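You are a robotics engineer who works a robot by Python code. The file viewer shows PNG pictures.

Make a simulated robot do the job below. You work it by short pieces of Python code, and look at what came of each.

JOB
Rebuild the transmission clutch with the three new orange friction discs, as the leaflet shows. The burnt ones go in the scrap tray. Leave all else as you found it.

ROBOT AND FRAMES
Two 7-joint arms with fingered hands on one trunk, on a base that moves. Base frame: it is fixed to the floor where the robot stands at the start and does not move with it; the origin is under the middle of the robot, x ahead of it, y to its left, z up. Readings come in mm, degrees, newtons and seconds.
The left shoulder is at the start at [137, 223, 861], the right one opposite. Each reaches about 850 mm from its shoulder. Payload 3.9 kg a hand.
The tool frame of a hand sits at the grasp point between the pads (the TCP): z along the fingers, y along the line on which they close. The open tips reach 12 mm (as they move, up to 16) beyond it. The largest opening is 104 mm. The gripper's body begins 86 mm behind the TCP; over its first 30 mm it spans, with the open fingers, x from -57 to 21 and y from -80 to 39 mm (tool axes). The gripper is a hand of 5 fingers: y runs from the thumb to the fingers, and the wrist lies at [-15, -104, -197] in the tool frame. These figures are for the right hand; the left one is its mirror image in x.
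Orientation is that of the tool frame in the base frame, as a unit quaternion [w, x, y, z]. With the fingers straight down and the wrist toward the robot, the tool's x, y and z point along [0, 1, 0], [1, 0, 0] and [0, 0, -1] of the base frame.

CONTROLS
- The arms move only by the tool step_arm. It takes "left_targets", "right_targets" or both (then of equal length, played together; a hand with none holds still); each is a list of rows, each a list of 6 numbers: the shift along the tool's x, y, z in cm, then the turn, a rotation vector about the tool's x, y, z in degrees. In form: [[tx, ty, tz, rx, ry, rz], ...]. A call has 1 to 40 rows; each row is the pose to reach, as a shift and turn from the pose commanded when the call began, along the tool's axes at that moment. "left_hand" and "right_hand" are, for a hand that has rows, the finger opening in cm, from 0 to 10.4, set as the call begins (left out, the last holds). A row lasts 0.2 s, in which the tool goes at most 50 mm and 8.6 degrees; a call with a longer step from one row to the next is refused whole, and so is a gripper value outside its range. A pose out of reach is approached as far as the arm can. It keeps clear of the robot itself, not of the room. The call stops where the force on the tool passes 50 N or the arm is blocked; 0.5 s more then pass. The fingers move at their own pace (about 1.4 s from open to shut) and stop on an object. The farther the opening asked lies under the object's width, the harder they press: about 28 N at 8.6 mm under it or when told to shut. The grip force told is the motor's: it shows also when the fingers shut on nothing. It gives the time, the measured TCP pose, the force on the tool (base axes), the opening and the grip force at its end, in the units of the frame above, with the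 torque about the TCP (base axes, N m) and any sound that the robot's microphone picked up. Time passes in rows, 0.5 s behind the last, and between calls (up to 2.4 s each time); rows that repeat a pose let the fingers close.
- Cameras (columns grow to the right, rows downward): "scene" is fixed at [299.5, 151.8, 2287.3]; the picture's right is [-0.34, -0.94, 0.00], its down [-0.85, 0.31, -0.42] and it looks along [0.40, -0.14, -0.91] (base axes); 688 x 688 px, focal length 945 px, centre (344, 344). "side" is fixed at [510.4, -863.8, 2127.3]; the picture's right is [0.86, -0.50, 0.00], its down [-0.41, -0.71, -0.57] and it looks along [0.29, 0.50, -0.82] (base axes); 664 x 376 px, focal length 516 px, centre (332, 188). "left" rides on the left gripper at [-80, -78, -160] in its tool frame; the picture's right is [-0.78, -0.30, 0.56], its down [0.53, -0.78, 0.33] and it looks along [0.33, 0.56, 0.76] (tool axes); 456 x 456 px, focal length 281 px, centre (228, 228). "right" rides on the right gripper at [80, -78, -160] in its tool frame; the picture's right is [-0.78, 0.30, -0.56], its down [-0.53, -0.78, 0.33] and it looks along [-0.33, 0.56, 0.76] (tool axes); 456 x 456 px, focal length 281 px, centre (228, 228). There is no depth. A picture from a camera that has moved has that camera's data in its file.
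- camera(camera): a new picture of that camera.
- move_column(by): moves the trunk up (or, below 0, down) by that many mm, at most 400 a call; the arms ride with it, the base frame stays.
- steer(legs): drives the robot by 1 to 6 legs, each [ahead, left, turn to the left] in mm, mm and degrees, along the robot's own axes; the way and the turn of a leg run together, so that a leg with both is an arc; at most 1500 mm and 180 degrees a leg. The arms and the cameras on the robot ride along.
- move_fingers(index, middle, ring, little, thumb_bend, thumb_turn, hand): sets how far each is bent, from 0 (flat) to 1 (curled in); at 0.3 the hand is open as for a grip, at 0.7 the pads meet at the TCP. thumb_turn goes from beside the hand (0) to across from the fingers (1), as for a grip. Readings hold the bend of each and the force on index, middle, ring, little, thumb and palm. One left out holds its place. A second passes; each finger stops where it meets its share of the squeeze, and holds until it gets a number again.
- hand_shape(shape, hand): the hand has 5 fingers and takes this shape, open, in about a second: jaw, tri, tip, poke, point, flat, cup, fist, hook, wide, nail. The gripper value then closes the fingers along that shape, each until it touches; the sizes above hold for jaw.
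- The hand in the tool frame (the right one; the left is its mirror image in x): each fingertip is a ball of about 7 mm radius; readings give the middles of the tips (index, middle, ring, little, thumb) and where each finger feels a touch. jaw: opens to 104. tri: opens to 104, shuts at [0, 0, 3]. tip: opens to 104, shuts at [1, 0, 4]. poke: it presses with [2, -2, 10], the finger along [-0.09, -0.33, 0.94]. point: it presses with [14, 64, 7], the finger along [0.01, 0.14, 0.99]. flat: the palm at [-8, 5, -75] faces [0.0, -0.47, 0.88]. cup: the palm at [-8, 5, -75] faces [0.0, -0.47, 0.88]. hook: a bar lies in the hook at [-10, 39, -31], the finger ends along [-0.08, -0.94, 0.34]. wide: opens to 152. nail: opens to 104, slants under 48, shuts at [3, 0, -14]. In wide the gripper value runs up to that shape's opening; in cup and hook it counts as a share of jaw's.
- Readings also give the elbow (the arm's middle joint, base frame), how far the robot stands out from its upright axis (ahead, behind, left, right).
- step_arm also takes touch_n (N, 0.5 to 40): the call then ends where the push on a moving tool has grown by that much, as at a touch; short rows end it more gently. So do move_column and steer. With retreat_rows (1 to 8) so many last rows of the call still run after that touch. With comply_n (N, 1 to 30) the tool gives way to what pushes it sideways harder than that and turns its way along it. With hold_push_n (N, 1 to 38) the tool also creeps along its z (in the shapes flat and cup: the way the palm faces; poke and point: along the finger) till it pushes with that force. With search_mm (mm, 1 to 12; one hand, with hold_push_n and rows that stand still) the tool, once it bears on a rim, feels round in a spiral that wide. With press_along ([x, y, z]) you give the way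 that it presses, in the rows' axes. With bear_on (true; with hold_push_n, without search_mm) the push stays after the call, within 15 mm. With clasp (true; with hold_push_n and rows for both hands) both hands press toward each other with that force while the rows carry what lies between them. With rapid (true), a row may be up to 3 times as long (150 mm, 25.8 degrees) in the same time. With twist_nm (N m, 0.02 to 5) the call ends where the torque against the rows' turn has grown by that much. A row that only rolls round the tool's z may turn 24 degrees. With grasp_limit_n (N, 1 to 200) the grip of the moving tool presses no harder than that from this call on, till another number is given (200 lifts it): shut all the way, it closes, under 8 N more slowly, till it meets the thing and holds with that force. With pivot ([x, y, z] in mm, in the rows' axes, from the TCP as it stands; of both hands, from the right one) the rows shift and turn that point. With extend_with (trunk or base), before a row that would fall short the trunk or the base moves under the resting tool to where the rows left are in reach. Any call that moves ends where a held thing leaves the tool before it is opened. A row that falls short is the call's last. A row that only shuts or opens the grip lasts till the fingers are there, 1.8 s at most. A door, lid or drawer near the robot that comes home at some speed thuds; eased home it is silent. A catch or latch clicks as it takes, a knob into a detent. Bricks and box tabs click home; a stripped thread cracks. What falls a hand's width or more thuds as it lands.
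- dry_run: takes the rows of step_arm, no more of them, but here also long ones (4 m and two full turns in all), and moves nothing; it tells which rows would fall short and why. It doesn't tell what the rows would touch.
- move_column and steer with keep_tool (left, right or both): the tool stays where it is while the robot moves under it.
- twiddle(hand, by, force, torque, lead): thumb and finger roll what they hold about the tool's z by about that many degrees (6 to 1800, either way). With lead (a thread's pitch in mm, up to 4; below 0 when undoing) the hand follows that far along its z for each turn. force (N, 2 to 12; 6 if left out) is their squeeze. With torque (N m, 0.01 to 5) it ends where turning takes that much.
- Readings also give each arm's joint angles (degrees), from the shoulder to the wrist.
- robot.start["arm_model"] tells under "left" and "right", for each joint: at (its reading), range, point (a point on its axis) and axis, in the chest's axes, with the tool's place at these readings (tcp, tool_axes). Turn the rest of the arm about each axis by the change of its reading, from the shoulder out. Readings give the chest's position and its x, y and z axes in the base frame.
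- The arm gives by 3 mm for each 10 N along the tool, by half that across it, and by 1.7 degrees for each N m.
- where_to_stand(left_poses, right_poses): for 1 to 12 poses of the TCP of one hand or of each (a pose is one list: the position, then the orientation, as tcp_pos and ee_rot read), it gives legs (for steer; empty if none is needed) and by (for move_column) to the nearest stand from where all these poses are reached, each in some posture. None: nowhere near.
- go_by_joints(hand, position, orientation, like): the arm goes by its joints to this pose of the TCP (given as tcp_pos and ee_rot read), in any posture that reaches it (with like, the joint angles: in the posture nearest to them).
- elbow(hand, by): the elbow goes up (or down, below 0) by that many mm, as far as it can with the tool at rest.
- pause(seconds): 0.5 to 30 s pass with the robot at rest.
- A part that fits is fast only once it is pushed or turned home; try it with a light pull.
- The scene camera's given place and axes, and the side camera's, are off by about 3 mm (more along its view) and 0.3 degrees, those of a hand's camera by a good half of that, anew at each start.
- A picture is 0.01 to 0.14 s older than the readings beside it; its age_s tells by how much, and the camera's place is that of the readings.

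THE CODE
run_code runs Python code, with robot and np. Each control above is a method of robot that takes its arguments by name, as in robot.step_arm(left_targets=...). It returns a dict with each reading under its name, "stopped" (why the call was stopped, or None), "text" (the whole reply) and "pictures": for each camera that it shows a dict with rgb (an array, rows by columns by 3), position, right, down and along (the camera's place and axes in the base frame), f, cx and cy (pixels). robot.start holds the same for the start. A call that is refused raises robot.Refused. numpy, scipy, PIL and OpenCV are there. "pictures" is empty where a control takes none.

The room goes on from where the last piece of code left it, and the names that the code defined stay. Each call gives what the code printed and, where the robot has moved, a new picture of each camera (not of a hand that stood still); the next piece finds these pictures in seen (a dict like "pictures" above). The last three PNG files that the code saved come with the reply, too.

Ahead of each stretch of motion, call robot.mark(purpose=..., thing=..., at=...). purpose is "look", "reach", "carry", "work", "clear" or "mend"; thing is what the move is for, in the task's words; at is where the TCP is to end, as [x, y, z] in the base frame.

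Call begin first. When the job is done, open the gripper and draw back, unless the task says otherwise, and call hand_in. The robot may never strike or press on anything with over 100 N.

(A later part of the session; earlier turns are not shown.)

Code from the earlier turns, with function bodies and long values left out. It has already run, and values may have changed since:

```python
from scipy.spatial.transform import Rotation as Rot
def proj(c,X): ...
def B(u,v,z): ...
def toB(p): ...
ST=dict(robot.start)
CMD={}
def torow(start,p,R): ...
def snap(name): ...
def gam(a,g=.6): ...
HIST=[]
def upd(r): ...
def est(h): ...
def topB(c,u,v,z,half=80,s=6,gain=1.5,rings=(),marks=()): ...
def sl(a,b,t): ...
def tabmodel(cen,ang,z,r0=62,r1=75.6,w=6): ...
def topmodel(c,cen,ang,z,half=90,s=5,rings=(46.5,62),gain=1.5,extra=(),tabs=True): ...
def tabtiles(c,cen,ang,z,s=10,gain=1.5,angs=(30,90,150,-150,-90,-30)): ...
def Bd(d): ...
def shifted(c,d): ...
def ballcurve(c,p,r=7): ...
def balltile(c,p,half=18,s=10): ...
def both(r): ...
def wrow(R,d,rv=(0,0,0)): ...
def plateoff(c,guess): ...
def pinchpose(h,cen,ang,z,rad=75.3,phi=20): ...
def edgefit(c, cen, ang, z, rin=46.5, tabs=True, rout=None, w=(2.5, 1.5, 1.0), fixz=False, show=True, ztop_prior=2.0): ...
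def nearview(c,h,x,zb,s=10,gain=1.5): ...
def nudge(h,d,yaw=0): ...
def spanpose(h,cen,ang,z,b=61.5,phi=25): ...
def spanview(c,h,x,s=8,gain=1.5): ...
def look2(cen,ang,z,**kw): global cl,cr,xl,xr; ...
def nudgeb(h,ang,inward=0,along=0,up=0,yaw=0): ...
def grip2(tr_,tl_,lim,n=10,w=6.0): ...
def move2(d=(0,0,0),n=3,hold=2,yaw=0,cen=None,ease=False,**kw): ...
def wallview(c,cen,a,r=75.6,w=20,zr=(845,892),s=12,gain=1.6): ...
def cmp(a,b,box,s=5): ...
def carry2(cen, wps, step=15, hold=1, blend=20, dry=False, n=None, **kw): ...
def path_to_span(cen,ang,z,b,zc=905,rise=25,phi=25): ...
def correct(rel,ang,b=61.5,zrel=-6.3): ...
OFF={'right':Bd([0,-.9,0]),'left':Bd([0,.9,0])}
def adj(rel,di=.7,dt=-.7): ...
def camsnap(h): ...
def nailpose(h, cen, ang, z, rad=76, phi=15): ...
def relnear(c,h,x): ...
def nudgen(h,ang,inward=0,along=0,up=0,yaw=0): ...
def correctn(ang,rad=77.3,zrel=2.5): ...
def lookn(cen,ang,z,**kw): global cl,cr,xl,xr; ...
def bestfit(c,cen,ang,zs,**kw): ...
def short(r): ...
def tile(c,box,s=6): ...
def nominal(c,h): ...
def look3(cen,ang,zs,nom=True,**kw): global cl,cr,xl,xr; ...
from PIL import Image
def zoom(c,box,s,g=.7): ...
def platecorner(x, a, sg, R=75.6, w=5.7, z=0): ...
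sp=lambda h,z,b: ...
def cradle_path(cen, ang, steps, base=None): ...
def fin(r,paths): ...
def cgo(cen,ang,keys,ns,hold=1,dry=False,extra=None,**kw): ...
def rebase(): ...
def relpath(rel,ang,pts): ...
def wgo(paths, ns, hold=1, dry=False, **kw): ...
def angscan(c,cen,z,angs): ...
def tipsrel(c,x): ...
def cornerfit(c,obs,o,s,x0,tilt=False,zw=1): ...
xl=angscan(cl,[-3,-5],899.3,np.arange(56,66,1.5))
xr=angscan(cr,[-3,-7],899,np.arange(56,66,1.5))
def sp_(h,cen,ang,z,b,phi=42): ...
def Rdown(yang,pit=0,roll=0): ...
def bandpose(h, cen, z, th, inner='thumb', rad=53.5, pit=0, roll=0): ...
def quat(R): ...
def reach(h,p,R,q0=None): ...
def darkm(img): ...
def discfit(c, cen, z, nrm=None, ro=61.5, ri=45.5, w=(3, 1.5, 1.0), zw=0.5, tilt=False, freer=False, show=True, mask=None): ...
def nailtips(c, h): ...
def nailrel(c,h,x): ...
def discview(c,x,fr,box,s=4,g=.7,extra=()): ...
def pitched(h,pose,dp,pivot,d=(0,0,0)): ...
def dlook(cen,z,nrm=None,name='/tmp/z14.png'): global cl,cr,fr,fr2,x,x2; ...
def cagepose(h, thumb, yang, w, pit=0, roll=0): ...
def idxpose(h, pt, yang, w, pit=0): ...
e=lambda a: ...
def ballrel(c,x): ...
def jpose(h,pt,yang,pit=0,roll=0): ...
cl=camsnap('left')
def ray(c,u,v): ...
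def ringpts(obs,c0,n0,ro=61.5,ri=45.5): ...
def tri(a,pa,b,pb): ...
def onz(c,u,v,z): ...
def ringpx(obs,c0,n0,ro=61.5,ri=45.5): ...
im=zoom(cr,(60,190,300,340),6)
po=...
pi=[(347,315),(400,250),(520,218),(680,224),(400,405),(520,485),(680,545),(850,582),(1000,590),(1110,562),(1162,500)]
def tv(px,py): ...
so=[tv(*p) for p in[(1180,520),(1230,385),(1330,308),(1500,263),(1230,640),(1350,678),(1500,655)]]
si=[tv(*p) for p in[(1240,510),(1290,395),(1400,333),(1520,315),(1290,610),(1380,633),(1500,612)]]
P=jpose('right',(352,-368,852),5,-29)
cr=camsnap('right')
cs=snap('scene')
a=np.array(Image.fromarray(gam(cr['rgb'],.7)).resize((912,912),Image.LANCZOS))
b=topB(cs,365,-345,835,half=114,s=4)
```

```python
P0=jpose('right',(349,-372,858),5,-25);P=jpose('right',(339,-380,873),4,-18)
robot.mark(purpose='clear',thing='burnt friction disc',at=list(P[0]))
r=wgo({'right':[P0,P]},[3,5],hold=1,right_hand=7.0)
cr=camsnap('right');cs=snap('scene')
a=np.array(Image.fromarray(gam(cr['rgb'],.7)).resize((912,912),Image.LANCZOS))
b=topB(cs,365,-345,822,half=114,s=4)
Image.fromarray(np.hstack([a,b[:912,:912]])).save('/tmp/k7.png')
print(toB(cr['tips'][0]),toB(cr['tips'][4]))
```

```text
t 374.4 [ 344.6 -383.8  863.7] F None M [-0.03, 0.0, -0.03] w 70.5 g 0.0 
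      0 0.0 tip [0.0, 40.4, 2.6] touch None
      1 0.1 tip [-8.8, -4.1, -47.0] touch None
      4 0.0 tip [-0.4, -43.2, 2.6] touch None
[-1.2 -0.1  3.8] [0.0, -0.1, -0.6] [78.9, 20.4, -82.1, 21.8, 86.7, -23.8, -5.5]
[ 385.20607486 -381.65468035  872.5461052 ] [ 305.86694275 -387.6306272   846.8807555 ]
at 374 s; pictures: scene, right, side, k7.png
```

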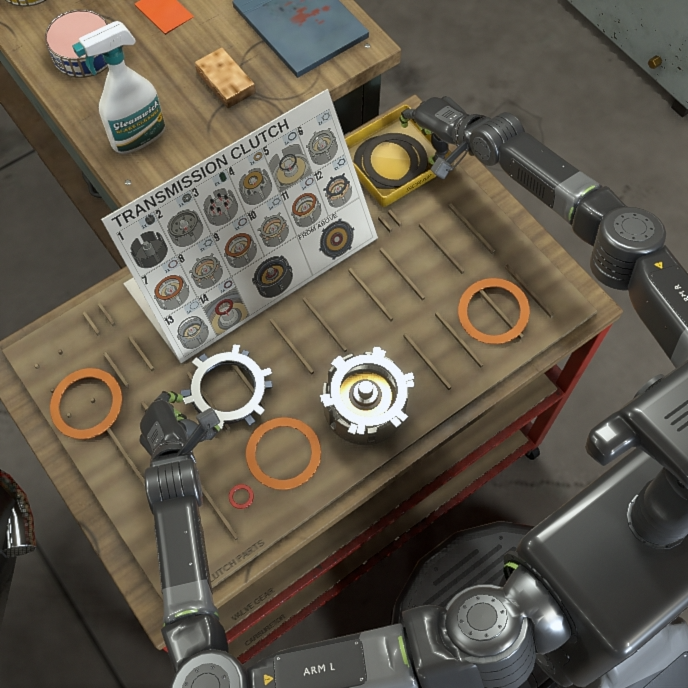

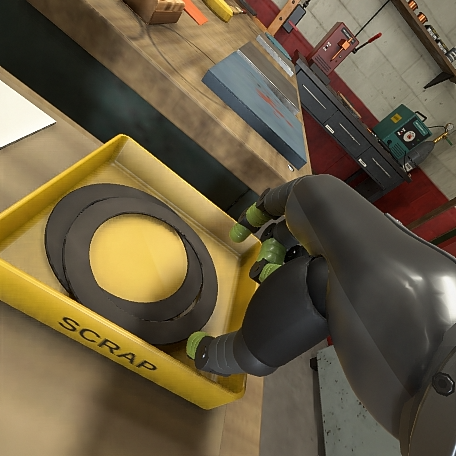

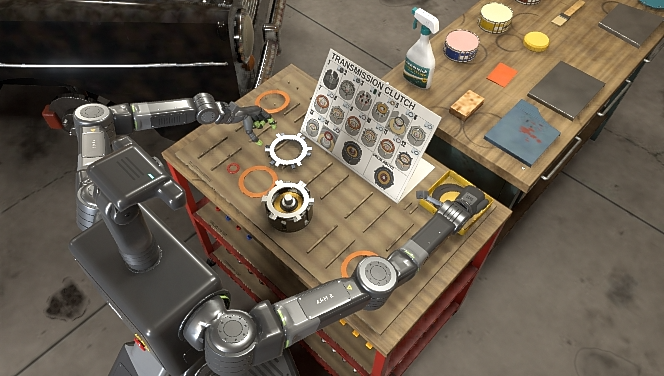

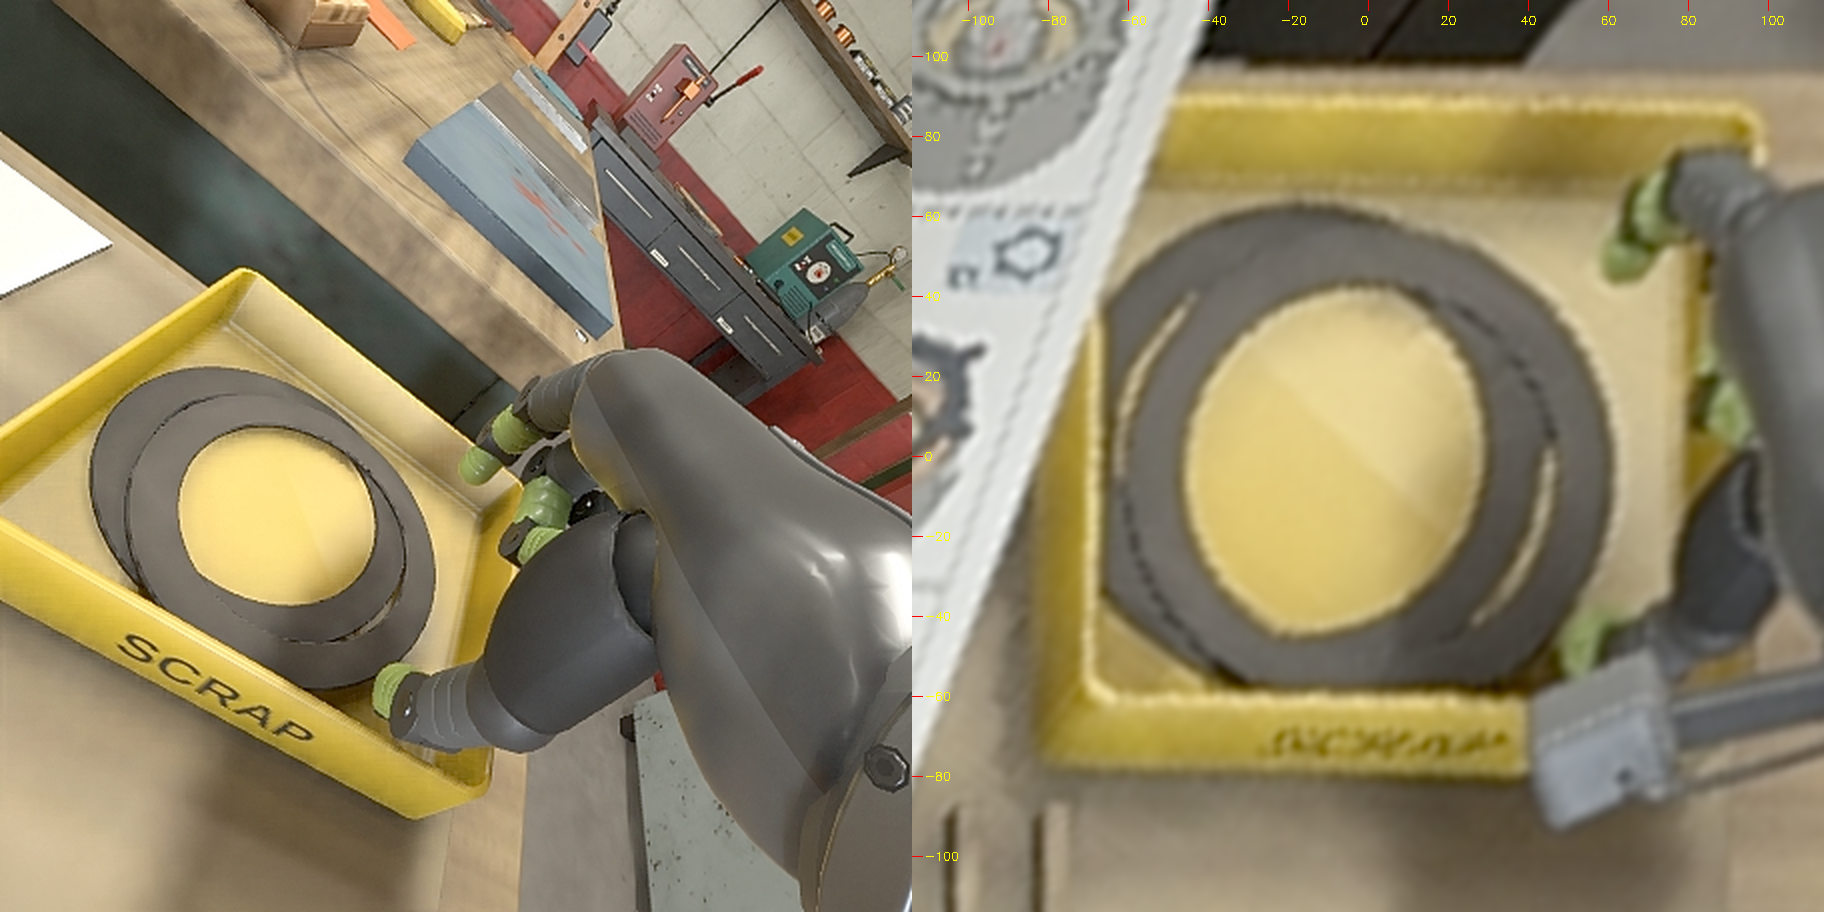

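```python
print(robot.start['arm_model']['right']['range'],robot.start['arm_model']['left']['range'])
print(ST['left_joint angles'],ST['right_joint angles'])
qR=[h_['right_joint angles'] for h_ in HIST if 'right_joint angles' in h_ and 'right_tcp_pos' in h_ and np.linalg.norm(toB(h_['right_tcp_pos'])-[150,105,830])<30]
print(qR[-3:])
qD=[h_['right_joint angles'] for h_ in HIST if 'right_joint angles' in h_ and 'right_tcp_pos' in h_ and np.linalg.norm(toB(h_['right_tcp_pos'])-[-30,-55,890])<25]
print(qD[-3:])
for nm,cen,z in(('drum',(-5,-3),883),('P',(155,167),829)):
    for phi in(42,36,30):
        for A in(-30,-15,0,15,30,45,52,60):
            o=[]
            for h in('right','left'):
                q0=qR[-1] if h=='right' else ST['left_joint angles']
                q,e_=reach(h,*sp_(h,cen,A,z,64,phi),q0=q0);o.append((q.astype(int).tolist(),float(e_)))
            print(nm,phi,A,o)
```

```text
[[-66.0, 170.0], [-23.0, 147.0], [-147.0, 147.0], [2.0, 144.0], [-164.0, 164.0], [-115.0, 115.0], [-172.0, 172.0]] [[-66.0, 170.0], [-23.0, 147.0], [-147.0, 147.0], [2.0, 144.0], [-164.0, 164.0], [-115.0, 115.0], [-172.0, 172.0]]
[68.4, 65.8, -80.7, 89.0, 79.7, -26.3, 49.9] [78.9, 20.4, -82.1, 21.8, 86.7, -23.8, -5.5]
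[[78.0, -7.5, -91.8, 46.5, 81.8, -36.9, -4.0], [80.1, -15.6, -90.1, 33.1, 86.4, -47.9, -11.0], [79.0, -5.0, -93.0, 50.9, 81.1, -34.0, -1.0]]
[[62.4, 28.0, -88.4, 129.3, 7.0, -90.2, 137.1], [62.1, 31.0, -90.0, 131.4, 5.3, -90.1, 139.4], [62.8, 28.8, -88.4, 130.9, 7.2, -91.5, 138.1]]
drum 42 -30 [([23, -4, -65, 117, -43, -115, 116], 0.0), ([66, 31, -63, 61, 118, -79, -28], 0.0)]
drum 42 -15 [([23, 6, -61, 125, -30, -104, 109], 0.0), ([62, 43, -64, 78, 117, -63, -14], 0.0)]
drum 42 0 [([11, 4, -42, 129, -19, -85, 83], 0.0), ([60, 54, -68, 94, 111, -45, 3], 0.0)]
drum 42 15 [([17, 13, -37, 127, 4, -77, 75], 0.0), ([65, 63, -80, 109, 92, -27, 32], 0.0)]
drum 42 30 [([32, 30, -46, 121, 28, -63, 75], 0.0), ([54, 66, -71, 121, 48, -31, 80], 0.0)]
drum 42 45 [([53, 39, -65, 110, 53, -43, 65], 0.0), ([41, 65, -62, 132, 21, -48, 108], 0.0)]
drum 42 52 [([65, 40, -78, 104, 69, -34, 54], 0.0), ([40, 62, -63, 136, 13, -58, 117], 0.0)]
drum 42 60 [([74, 38, -88, 96, 94, -30, 31], 0.0), ([39, 58, -65, 139, 6, -71, 124], 0.0)]
drum 36 -30 [([77, 6, -100, 117, 33, -115, 172], 25.0), ([67, 34, -65, 67, 115, -75, -27], 0.0)]
drum 36 -15 [([68, 13, -94, 124, 15, -115, 154], 0.1), ([64, 45, -67, 83, 113, -59, -12], 0.0)]
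drum 36 0 [([26, 12, -54, 128, -12, -98, 96], 0.0), ([65, 55, -73, 98, 104, -43, 8], 0.0)]
drum 36 15 [([29, 20, -48, 127, 7, -84, 86], 0.0), ([69, 62, -83, 111, 80, -31, 43], 0.0)]
drum 36 30 [([40, 31, -54, 121, 27, -68, 80], 0.0), ([58, 65, -73, 123, 46, -38, 81], 0.0)]
drum 36 45 [([56, 37, -67, 111, 49, -50, 67], 0.0), ([49, 63, -68, 133, 24, -56, 106], 0.0)]
drum 36 52 [([65, 38, -76, 105, 62, -41, 57], 0.0), ([47, 60, -68, 136, 18, -66, 114], 0.0)]
drum 36 60 [([75, 37, -88, 98, 82, -34, 40], 0.0), ([46, 55, -69, 139, 12, -78, 122], 0.0)]
drum 30 -30 [([82, 3, -100, 114, 43, -115, 172], 19.1), ([69, 37, -68, 73, 112, -70, -25], 0.0)]
drum 30 -15 [([73, 11, -96, 121, 26, -115, 156], 0.1), ([67, 47, -71, 88, 108, -56, -9], 0.0)]
drum 30 0 [([37, 14, -61, 126, -4, -106, 102], 0.0), ([70, 55, -78, 101, 96, -42, 14], 0.0)]
drum 30 15 [([40, 22, -58, 125, 11, -90, 93], 0.0), ([71, 61, -83, 114, 70, -36, 50], 0.0)]
drum 30 30 [([48, 31, -61, 121, 27, -73, 83], 0.0), ([61, 63, -75, 124, 44, -46, 81], 0.0)]
drum 30 45 [([59, 36, -70, 112, 46, -56, 69], 0.0), ([55, 60, -72, 133, 27, -63, 104], 0.0)]
drum 30 52 [([66, 37, -76, 107, 57, -48, 60], 0.0), ([54, 57, -72, 136, 22, -73, 112], 0.0)]
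drum 30 60 [([75, 36, -86, 100, 73, -40, 46], 0.0), ([53, 53, -74, 138, 17, -85, 120], 0.0)]
P 42 -30 [([64, -23, -90, 53, 8, -88, 155], 12.2), ([77, 20, -61, 7, 112, -82, -62], 81.1)]
P 42 -15 [([61, -15, -84, 62, 2, -81, 142], 0.0), ([75, 23, -54, 7, 111, -79, -55], 54.5)]
P 42 0 [([53, -8, -70, 69, -3, -67, 120], 0.0), ([73, 25, -51, 7, 112, -77, -47], 24.1)]
P 42 15 [([49, -5, -59, 68, 5, -53, 95], 0.0), ([63, 37, -52, 33, 117, -65, -29], 0.1)]
P 42 30 [([57, -2, -63, 60, 32, -39, 73], 0.0), ([53, 51, -56, 63, 114, -41, -4], 0.0)]
P 42 45 [([71, -4, -83, 39, 91, -26, 29], 0.0), ([60, 62, -78, 82, 92, -18, 37], 0.0)]
P 42 52 [([71, -15, -68, 14, 106, -37, -7], 0.1), ([55, 63, -72, 89, 59, -20, 73], 0.0)]
P 42 60 [([73, -18, -63, 7, 109, -41, -19], 19.0), ([43, 62, -58, 96, 36, -29, 95], 0.0)]
P 36 -30 [([67, -23, -90, 52, 15, -88, 151], 17.5), ([78, 20, -60, 7, 109, -81, -65], 69.7)]
P 36 -15 [([66, -17, -88, 58, 12, -82, 140], 0.0), ([76, 22, -55, 7, 109, -78, -57], 44.0)]
P 36 0 [([60, -9, -77, 66, 6, -71, 121], 0.0), ([74, 25, -52, 7, 110, -75, -49], 14.5)]
P 36 15 [([57, -5, -68, 66, 12, -57, 99], 0.0), ([62, 41, -56, 42, 114, -59, -24], 0.1)]
P 36 30 [([62, -2, -70, 58, 32, -43, 77], 0.0), ([58, 53, -64, 67, 108, -38, 2], 0.0)]
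P 36 45 [([73, -5, -87, 40, 83, -28, 38], 0.0), ([65, 62, -82, 84, 77, -22, 51], 0.0)]
P 36 52 [([73, -13, -76, 21, 99, -35, 5], 0.0), ([58, 63, -74, 91, 53, -27, 76], 0.0)]
P 36 60 [([74, -19, -67, 7, 105, -40, -16], 15.1), ([51, 62, -66, 97, 36, -36, 95], 0.0)]
P 30 -30 [([69, -23, -90, 51, 21, -89, 147], 23.8), ([78, 19, -61, 7, 108, -79, -68], 57.9)]
P 30 -15 [([72, -21, -94, 52, 24, -82, 138], 0.0), ([77, 22, -56, 7, 107, -77, -59], 33.1)]
P 30 0 [([67, -11, -83, 61, 16, -73, 120], 0.0), ([75, 24, -54, 8, 108, -74, -51], 4.7)]
P 30 15 [([64, -6, -77, 63, 19, -61, 101], 0.0), ([63, 44, -61, 50, 110, -54, -20], 0.0)]
P 30 30 [([67, -4, -77, 57, 35, -46, 79], 0.0), ([63, 55, -72, 71, 100, -36, 10], 0.0)]
P 30 45 [([75, -7, -90, 40, 76, -32, 44], 0.0), ([66, 61, -82, 86, 66, -28, 58], 0.0)]
P 30 52 [([75, -13, -82, 25, 93, -35, 14], 0.0), ([61, 62, -76, 92, 50, -34, 77], 0.0)]
P 30 60 [([75, -21, -71, 7, 101, -39, -12], 11.8), ([57, 61, -71, 98, 37, -42, 93], 0.0)]
at 374 s; pictures: none, as the robot has not moved
```

```python
print(toB(CMD['left'][0]),toB(est('left')[0]))
```

```text
[131.75741061 240.55888633 870.22571824] [131.58895282 239.58756098 870.60143136]
at 374 s; pictures: none, as the robot has not moved
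```

```python
from scipy.spatial.transform import Slerp
def mixR(a,b,t): return Slerp([0,1],Rot.concatenate([a,b]))(t)
def longdry(seq):
    args={h+'_targets':[torow(CMD[h],*w) for w in seq[h]] for h in seq}
    t=robot.dry_run(**args)['text'];print(t[:900]);return t
cen8=(-5,-3)
hov={h:sp_(h,cen8,32.5,922,68,40) for h in('right','left')}
pr,Rr=CMD['right'];pl,Rl=CMD['left']
WR=[(pr+Bd((-3,2,60)),Rr),(B(215,-300,985),mixR(Rr,hov['right'][1],.35)),(B(50,-140,965),mixR(Rr,hov['right'][1],.85)),hov['right']]
WL=[(pl+Bd((-3,0,22)),Rl),(B(95,205,935),mixR(Rl,hov['left'][1],.3)),(B(20,110,945),mixR(Rl,hov['left'][1],.8)),hov['left']]
seq={'right':list(WR),'left':list(WL)}
for h in seq:
    seq[h]+=[sp_(h,cen8,32.5,896,63.6,40),sp_(h,cen8,52,896,63.6,40),sp_(h,cen8,61,880,69,40),sp_(h,cen8,61,925,63,40),sp_(h,(80,85),40,925,63,36),sp_(h,(155,167),19,890,63,33),sp_(h,(155,167),19,829,65,33)]
t=longdry(seq)
```

```text
every row is in reach
left fingertips at the last pose, as now bent (base frame): [[958.0, 194.0, 828.0], [911.0, 225.0, 866.0], [906.0, 242.0, 864.0], [904.0, 255.0, 863.0], [879.0, 187.0, 829.0]]
right fingertips at the last pose, as now bent (base frame): [[973.0, 62.0, 831.0], [930.0, 23.0, 867.0], [929.0, 5.0, 865.0], [929.0, -8.0, 865.0], [889.0, 53.0, 830.0]]
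at 374 s; pictures: scene, side
```

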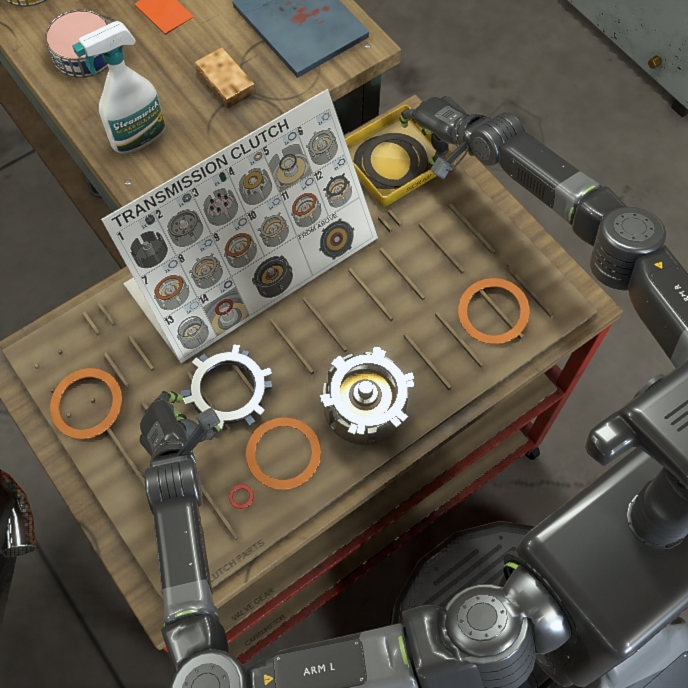

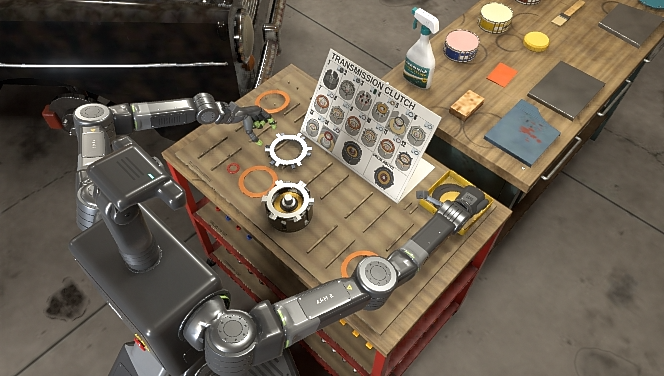

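```python
hov={h:sp_(h,cen8,32.5,910,65,40) for h in('right','left')}
WR[-1]=hov['right'];WL[-1]=hov['left']
robot.mark(purpose='reach',thing='middle steel plate',at=list(hov['right'][0]))
r=wgo({'right':WR,'left':WL},[3,6,7,6],hold=1,right_hand=5.95,left_hand=5.95)
rel=look3(cen8,42.5,[892.5])
```

```text
t379.9 
  r z914.8 F[ 0.6  0.2 -0.5] | I 0.0 [0.2, 36.8, -4.6] None | T 0.0 [0.5, -37.4, -6.0] None
  l z913.6 F[0.  0.  0.7] | I 0.0 [-0.1, 36.7, 3.6] None | T 0.1 [-0.2, -38.2, 2.8] None
right [ 1.5 -0.2  0.1] 59.4 0.0 [0.0, 0.0, 0.0, 0.0, 0.0, 0.0] [72.9, 42.1, -87.3, 121.6, 32.0, -49.8, 106.1]
left [ 0.1  0.3 -1.3] 59.8 0.1 [0.0, 0.0, 0.1, 0.1, 0.1, 0.1] [62.6, 68.4, -76.8, 126.1, 45.6, -35.9, 87.9]
fit [ -6.8  -2.  892.5  42.5] (76, 0.15)
fit [ -6.7  -5.5 891.9  42.7] (78, 0.12)
left index (c,b,vs top) [51.2 58.8 16.5] thumb [-25.   72.2  16.8]
right index (c,b,vs top) [28.9 70.5 19.7] thumb [-47.3  56.8  19.1]
at 380 s; pictures: scene, right, left, side, a.png
```

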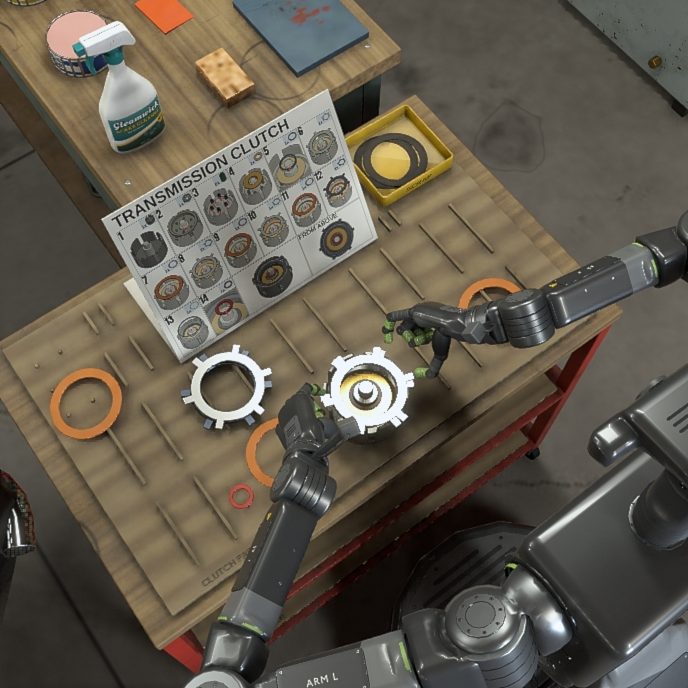

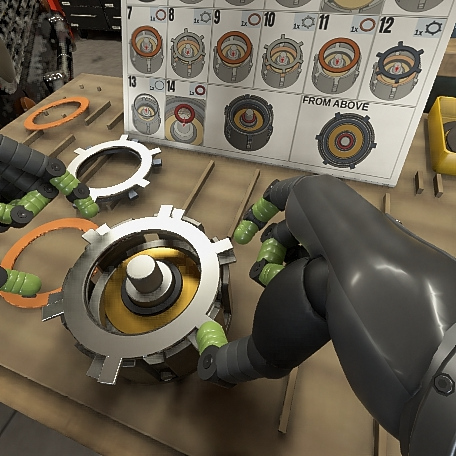

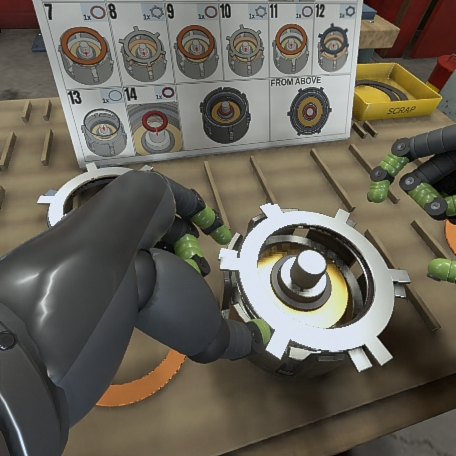

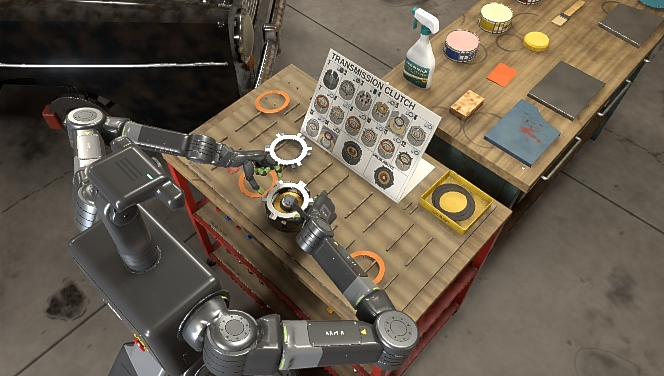

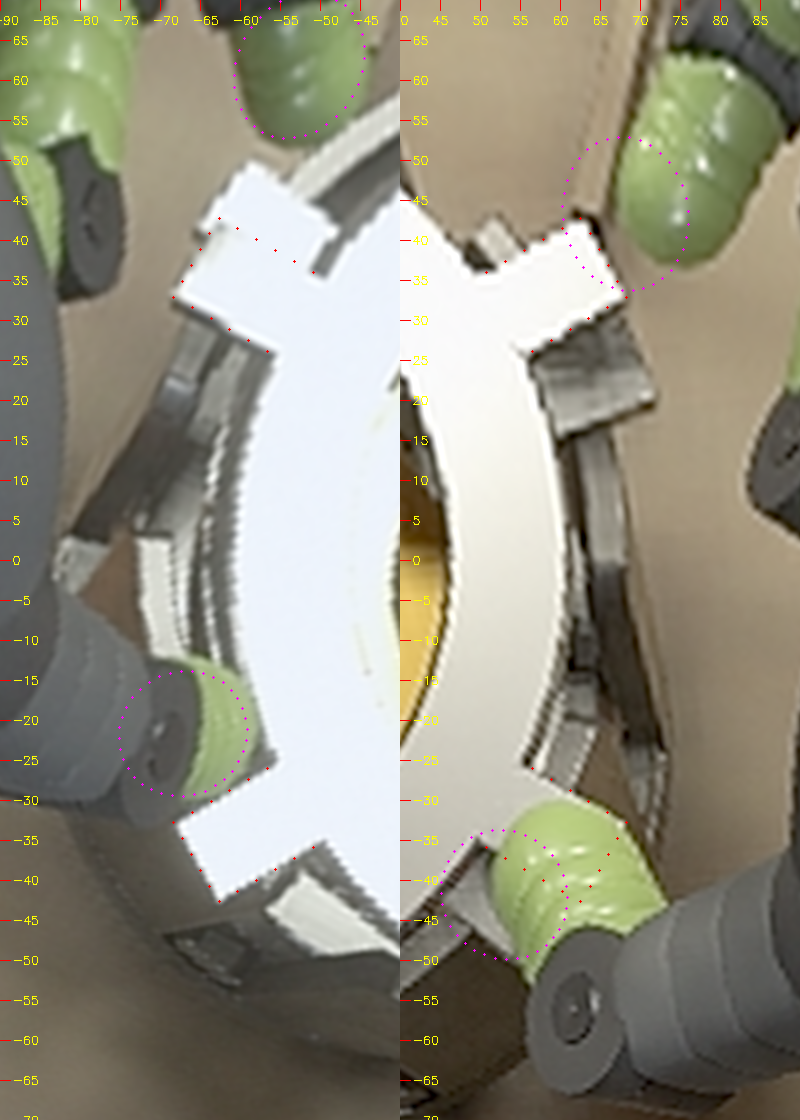

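```python
def own(h,c,x):
    d=toB(CMD[h][0])-toB(c['tcp']);return np.r_[np.array(x[:3])+d,x[3]]
def op(h,o,ang,zrel,b,phi=40):
    p,R=spanpose(h,o[:2],ang,o[2]+zrel,b,phi);return p-OFF[h],R
O={'right':own('right',cr,xr),'left':own('left',cl,xl)};print(O)
robot.mark(purpose='reach',thing='middle steel plate',at=list(op('right',O['right'],32.3,4,63.6)[0]))
r=upd(robot.hand_shape(shape='tip',hand='right'))
W={h:[op(h,O[h],32.3,15,64.5),op(h,O[h],32.3,9,63.8),op(h,O[h],32.3,4.2,63.6)] for h in O}
r=wgo(W,[4,2,3],hold=1,right_hand=5.95)
rel=look3(cen8,42.5,[892.5])
```

```text
{'right': array([ -7.09855392,  -4.70774028, 890.61137767,  42.65033816]), 'left': array([ -6.49224646,  -3.90857581, 893.33593118,  42.46889469])}
t382.9 
  r z898.9 F[ 0.2 -0.4  1.1] | I 0.0 [-0.4, 35.2, 4.5] None | T 0.1 [0.8, -37.9, 2.6] None
  l z900.2 F[0.5 0.6 1.4] | I 0.0 [-0.1, 36.7, 3.6] None | T 1.1 [-0.2, -38.2, 2.8] [-1.7, -42.4, 11.1]
right [-0.1  0.2  0.6] 60.0 0.0 [0.0, 0.1, 0.1, 0.1, 0.1, 0.0] [70.5, 41.9, -87.5, 121.4, 29.1, -49.4, 106.7]
left [ 0.5  0.9 -0.8] 59.6 0.0 [0.0, 0.0, 0.1, 0.0, 1.1, 0.1] [62.9, 67.7, -79.3, 125.4, 42.6, -34.6, 89.4]
fit [ -4.9  -1.6 892.7  42.8] (74, 0.15)
fit [ -4.5  -6.3 892.   42.7] (79, 0.1)
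left index (c,b,vs top) [50.3 55.2  5. ] thumb [-25.7  69.6   4.8]
right index (c,b,vs top) [25.5 69.9  4.5] thumb [-50.6  55.9   3.9]
at 383 s; pictures: scene, right, left, side, a.png
```

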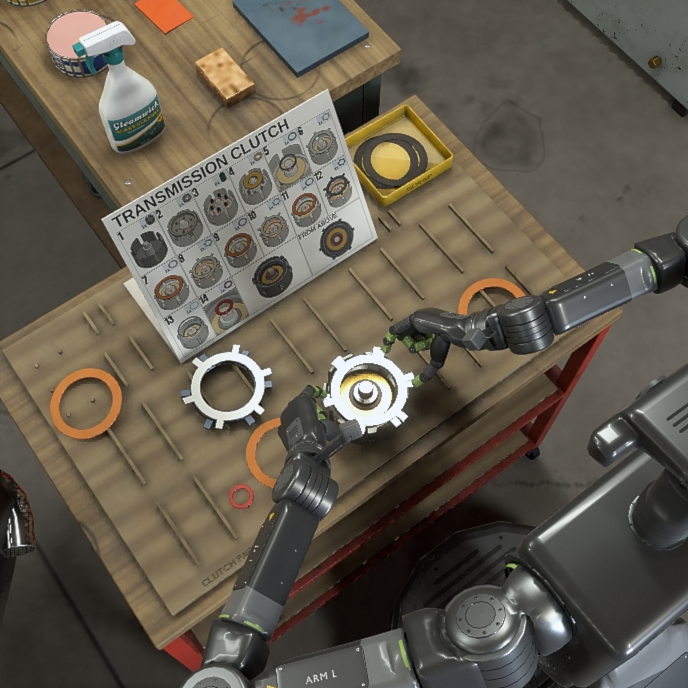

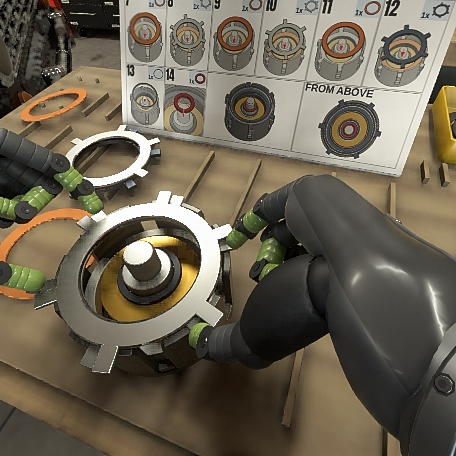

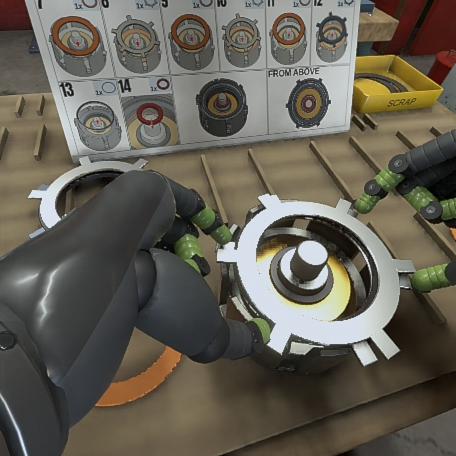

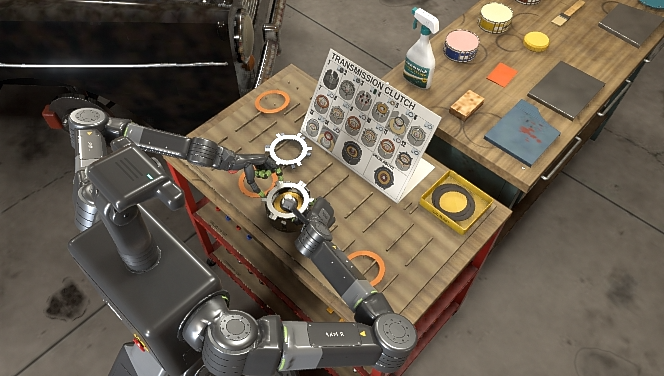

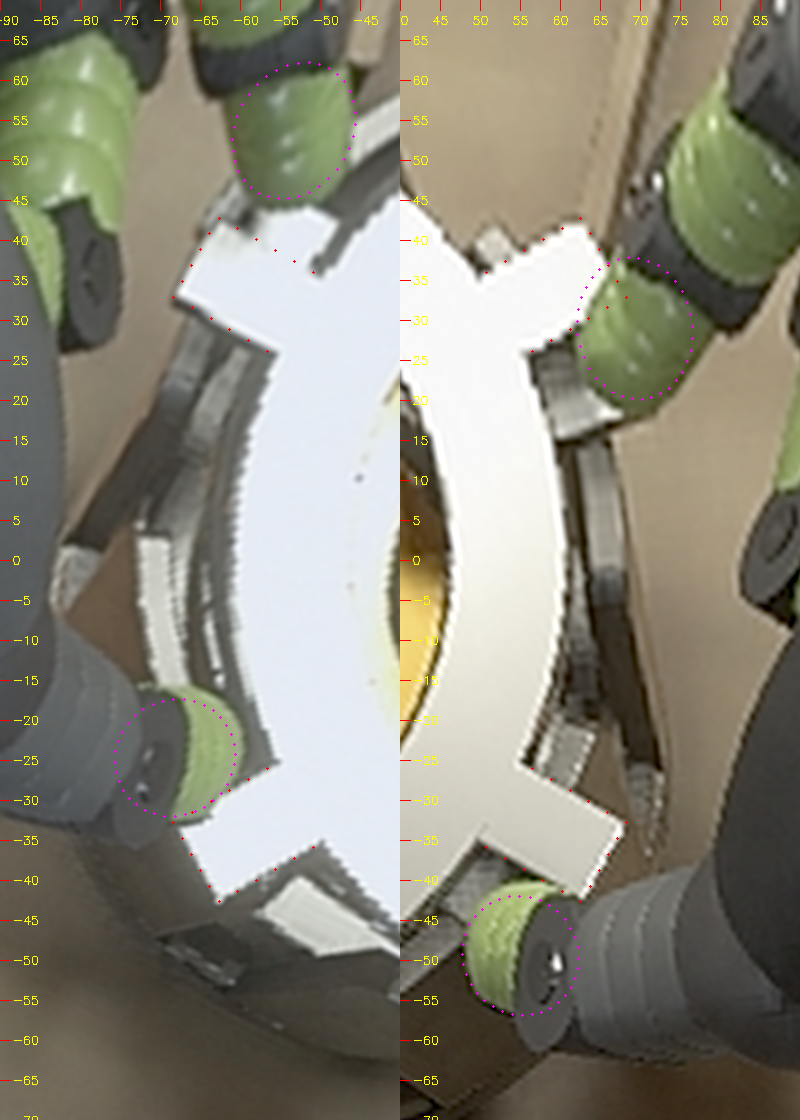

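```python
O={'right':own('right',cr,xr),'left':own('left',cl,xl)};print(O)
robot.mark(purpose='work',thing='middle steel plate',at=list(op('right',O['right'],52.5,4,63.6)[0]))
W={h:[op(h,O[h],a,4.2,63.4) for a in(37.5,42.5,47.5,52.5)] for h in O}
r=wgo(W,[3,3,3,3],hold=1)
cl=camsnap('left');cr=camsnap('right')
x=angscan(cr,(-5,-5),892,range(40,70,3))
rel=look3(x[:2]+[0,2],x[3],[892.5])
```

```text
{'right': array([ -6.09146958,  -4.15396808, 890.60597584,  42.71007638]), 'left': array([ -7.17056476,  -3.93635168, 892.63486677,  42.8396122 ])}
t385.7 
  r z898.5 F[-0.8  0.6 -0.3] | I 0.1 [-0.4, 35.2, 4.5] None | T 0.1 [0.8, -37.9, 2.6] None
  l z899.1 F[-0.   0.3 -0.2] | I 0.0 [-0.1, 36.7, 3.6] None | T 0.4 [-0.2, -38.2, 2.8] [-2.7, -41.6, 12.3]
right [1.3 0.1 1. ] 60.0 0.1 [0.1, 0.0, 0.1, 0.1, 0.1, 0.1] [87.0, 39.5, -104.0, 105.4, 67.9, -21.8, 68.8]
left [-0.6  1.1 -0.4] 59.6 0.0 [0.0, 0.1, 0.0, 0.1, 0.4, 0.0] [51.0, 63.2, -72.7, 138.1, 15.2, -61.8, 120.4]
scan [ -6.8  -5.8 893.2  62.8] (48, 0.12)
fit [ -7.   -4.2 892.7  62.6] (88, 0.09)
fit [ -6.7  -5.6 893.   62.7] (79, 0.14)
left index (c,b,vs top) [50.3 56.   4.8] thumb [-25.9  69.9   4.6]
right index (c,b,vs top) [27.6 69.7  3.7] thumb [-48.5  55.7   3.6]
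at 386 s; pictures: scene, right, left, side, a.png
```

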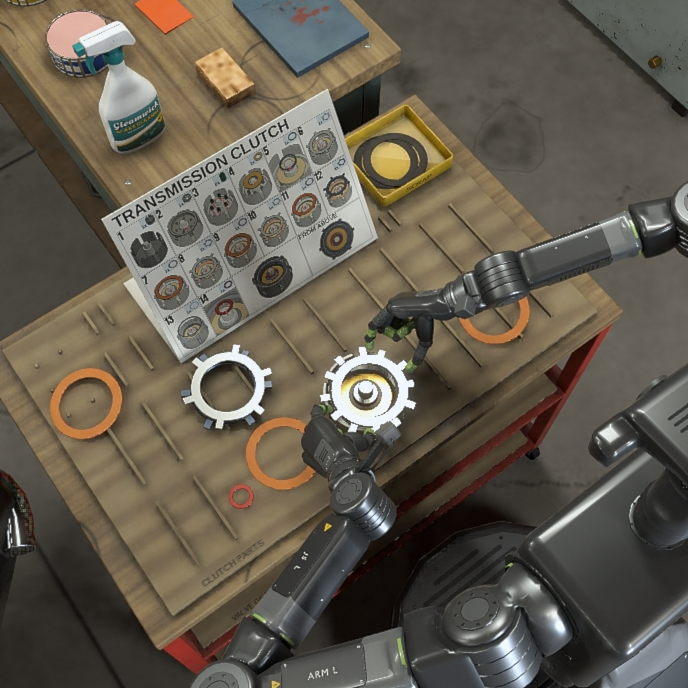

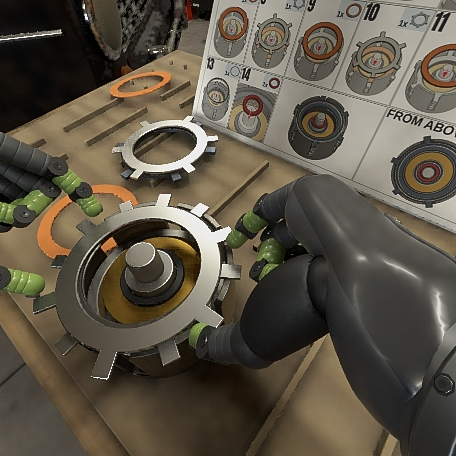

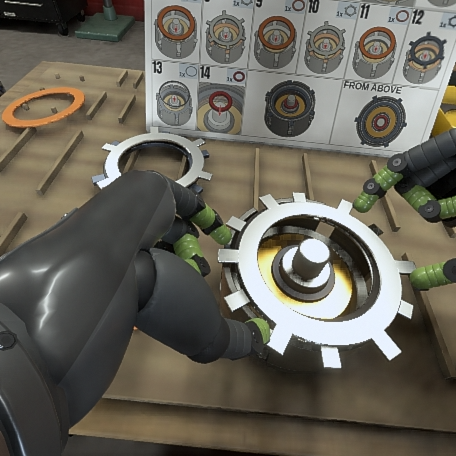

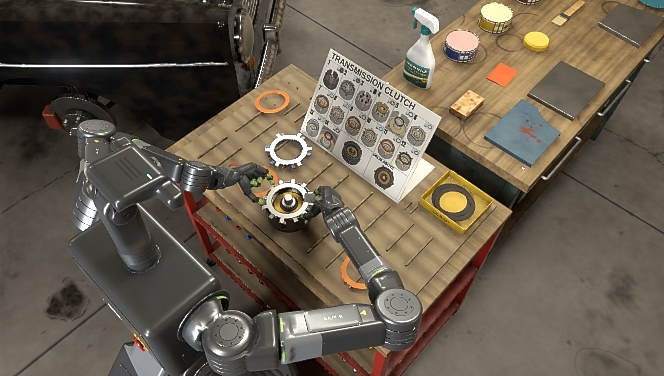

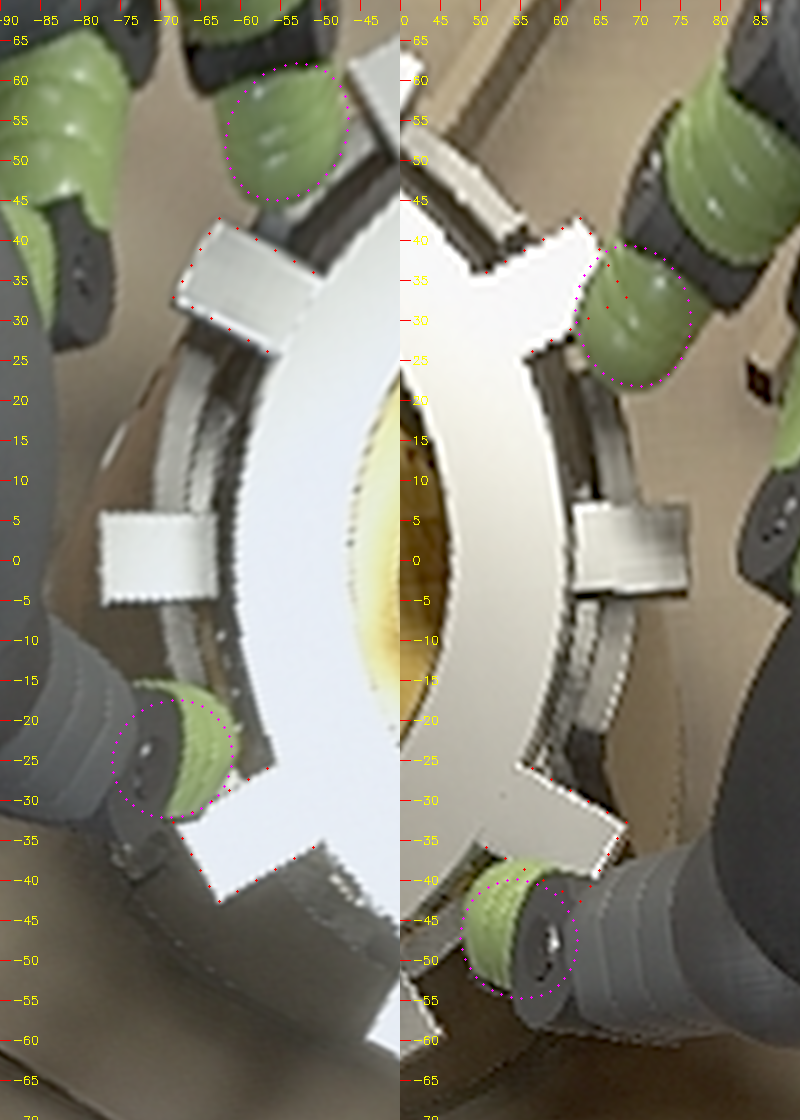

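```python
O={'right':own('right',cr,xr),'left':own('left',cl,xl)};print(O)
robot.mark(purpose='reach',thing='middle steel plate',at=list(op('right',O['right'],62.7,-12.8,70.5)[0]))
W={h:[op(h,O[h],51.5,6,69),op(h,O[h],53.5,5,79),op(h,O[h],61.5,-3,79),op(h,O[h],62.7,-12.3,71.5)] for h in O}
r=wgo(W,[2,2,3,3],hold=1)
rel=look3((-6.8,-5),62.7,[892.7])
```

```text
{'right': array([ -6.9149974 ,  -4.37078196, 891.11465942,  62.71619172]), 'left': array([ -7.7836584 ,  -4.94335883, 892.14580294,  62.63351653])}
t388.3 
  r z882.2 F[ 0.2  0.1 -0.4] | I 0.1 [-0.4, 35.2, 4.5] None | T 0.1 [0.8, -37.9, 2.6] None
  l z880.8 F[ 0.1 -0.5  0.3] | I 0.0 [-0.1, 36.7, 3.6] None | T 0.0 [-0.2, -38.2, 2.8] None
right [0.4 0.4 0.6] 60.0 0.0 [0.1, 0.1, 0.0, 0.0, 0.1, 0.0] [85.3, 36.2, -102.8, 94.2, 107.4, -23.3, 22.7]
left [ 0.2  0.7 -1.7] 59.6 0.1 [0.0, 0.0, 0.1, 0.0, 0.0, 0.0] [46.1, 57.8, -74.5, 141.2, 4.6, -77.0, 130.1]
fit [ -7.8  -4.  892.2  62.7] (94, 0.15)
fit [ -5.8  -6.1 892.5  62.8] (92, 0.13)
left index (c,b,vs top) [ 38.8  71.3 -13.2] thumb [-38.6  71.2 -13.2]
right index (c,b,vs top) [ 38.7  70.9 -12.2] thumb [-38.7  70.3 -11.8]
at 388 s; pictures: scene, right, left, side, a.png
```

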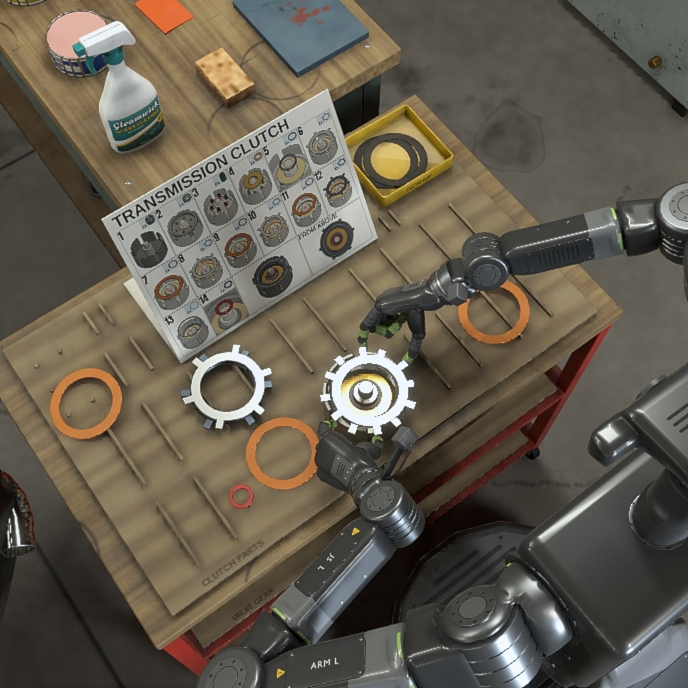

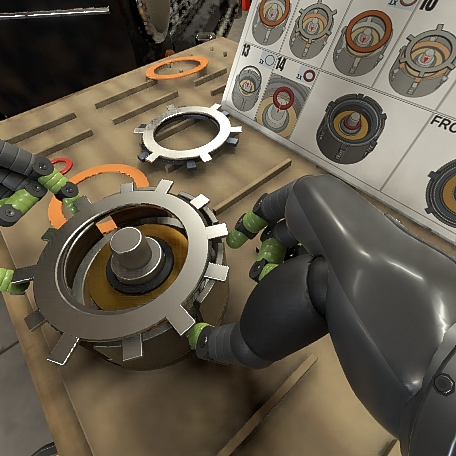

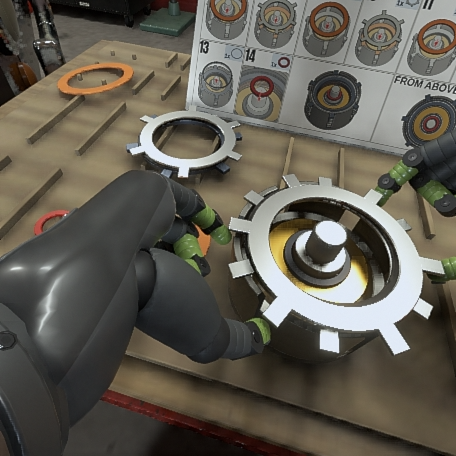

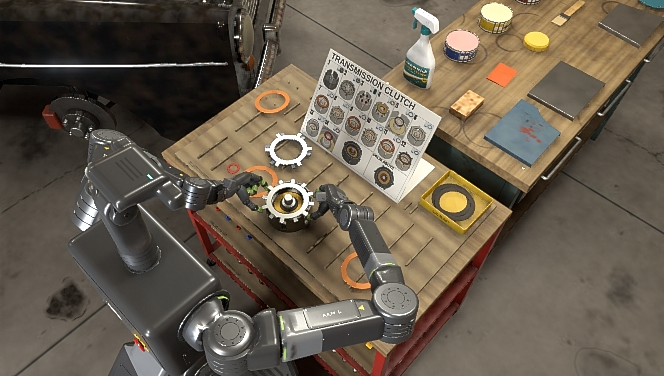

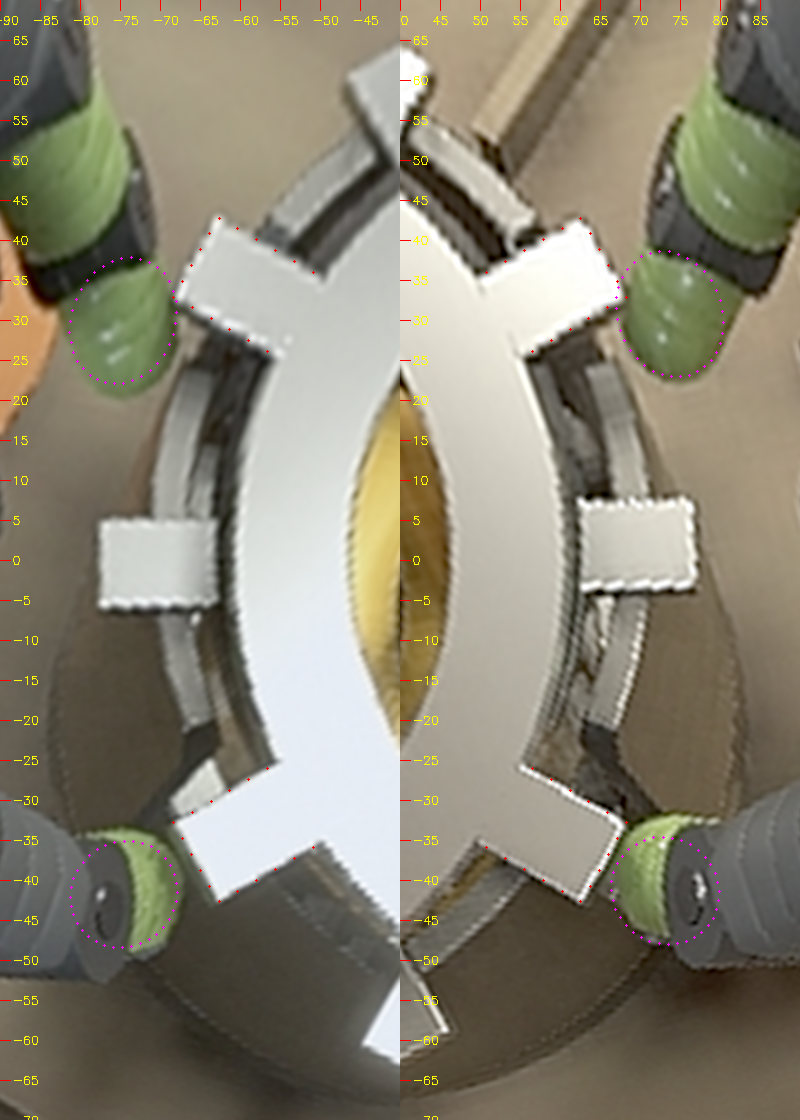

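```python
O={'right':own('right',cr,xr),'left':own('left',cl,xl)};print(O)
robot.mark(purpose='carry',thing='middle steel plate',at=list(op('right',O['right'],62.7,4,63)[0]))
W={h:[op(h,O[h],62.7,z,b) for b,z in((69,-12.8),(66,-11.8),(63.6,-7),(63,-1),(63,5))] for h in O}
r=wgo(W,[2,2,3,3,2],hold=1,right_hand=6.4,left_hand=6.4,grasp_limit_n=1)
rel=look3((-6.8,-5),62.7,[905,907,909,911])
```

```text
{'right': array([ -6.49728365,  -5.17552772, 890.79268051,  62.7519221 ]), 'left': array([ -8.0694221 ,  -4.797189  , 893.06519545,  62.66342447])}
t391.7 
  r z900.5 F[ 1.2 -1.  -1.3] | I 0.8 [0.2, 39.1, 4.2] [6.1, 39.9, -5.4] | T 1.0 [-0.4, -39.8, 2.9] [7.5, -38.5, -5.7]
  l z899.5 F[-0.9  1.1 -1.4] | I 1.1 [-0.1, 39.3, 4.3] [-6.5, 39.9, -4.2] | T 0.6 [-0.9, -40.0, 2.9] [-6.2, -39.1, -5.3]
right [-0.1 -1.1  1. ] 65.7 0.1 [0.8, 0.0, 0.1, 0.0, 1.0, 0.0] [87.8, 36.3, -103.5, 96.3, 105.5, -23.4, 26.9]
left [ 1.2  0.5 -1.7] 66.0 1.2 [1.1, 0.0, 0.0, 0.1, 0.6, 0.0] [48.4, 56.1, -72.6, 141.9, 8.3, -79.7, 128.6]
fit [ -6.4  -6.3 913.   61.9] (88, 0.13)
fit [ -6.3  -6.3 909.3  62.1] (93, 0.16)
left index (c,b,vs top) [ 39.4  64.4 -15. ] thumb [-38.   63.3 -15.1]
right index (c,b,vs top) [ 38.4  62.8 -14. ] thumb [-39.   63.2 -13.6]
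at 392 s; pictures: scene, right, left, side, a.png
```

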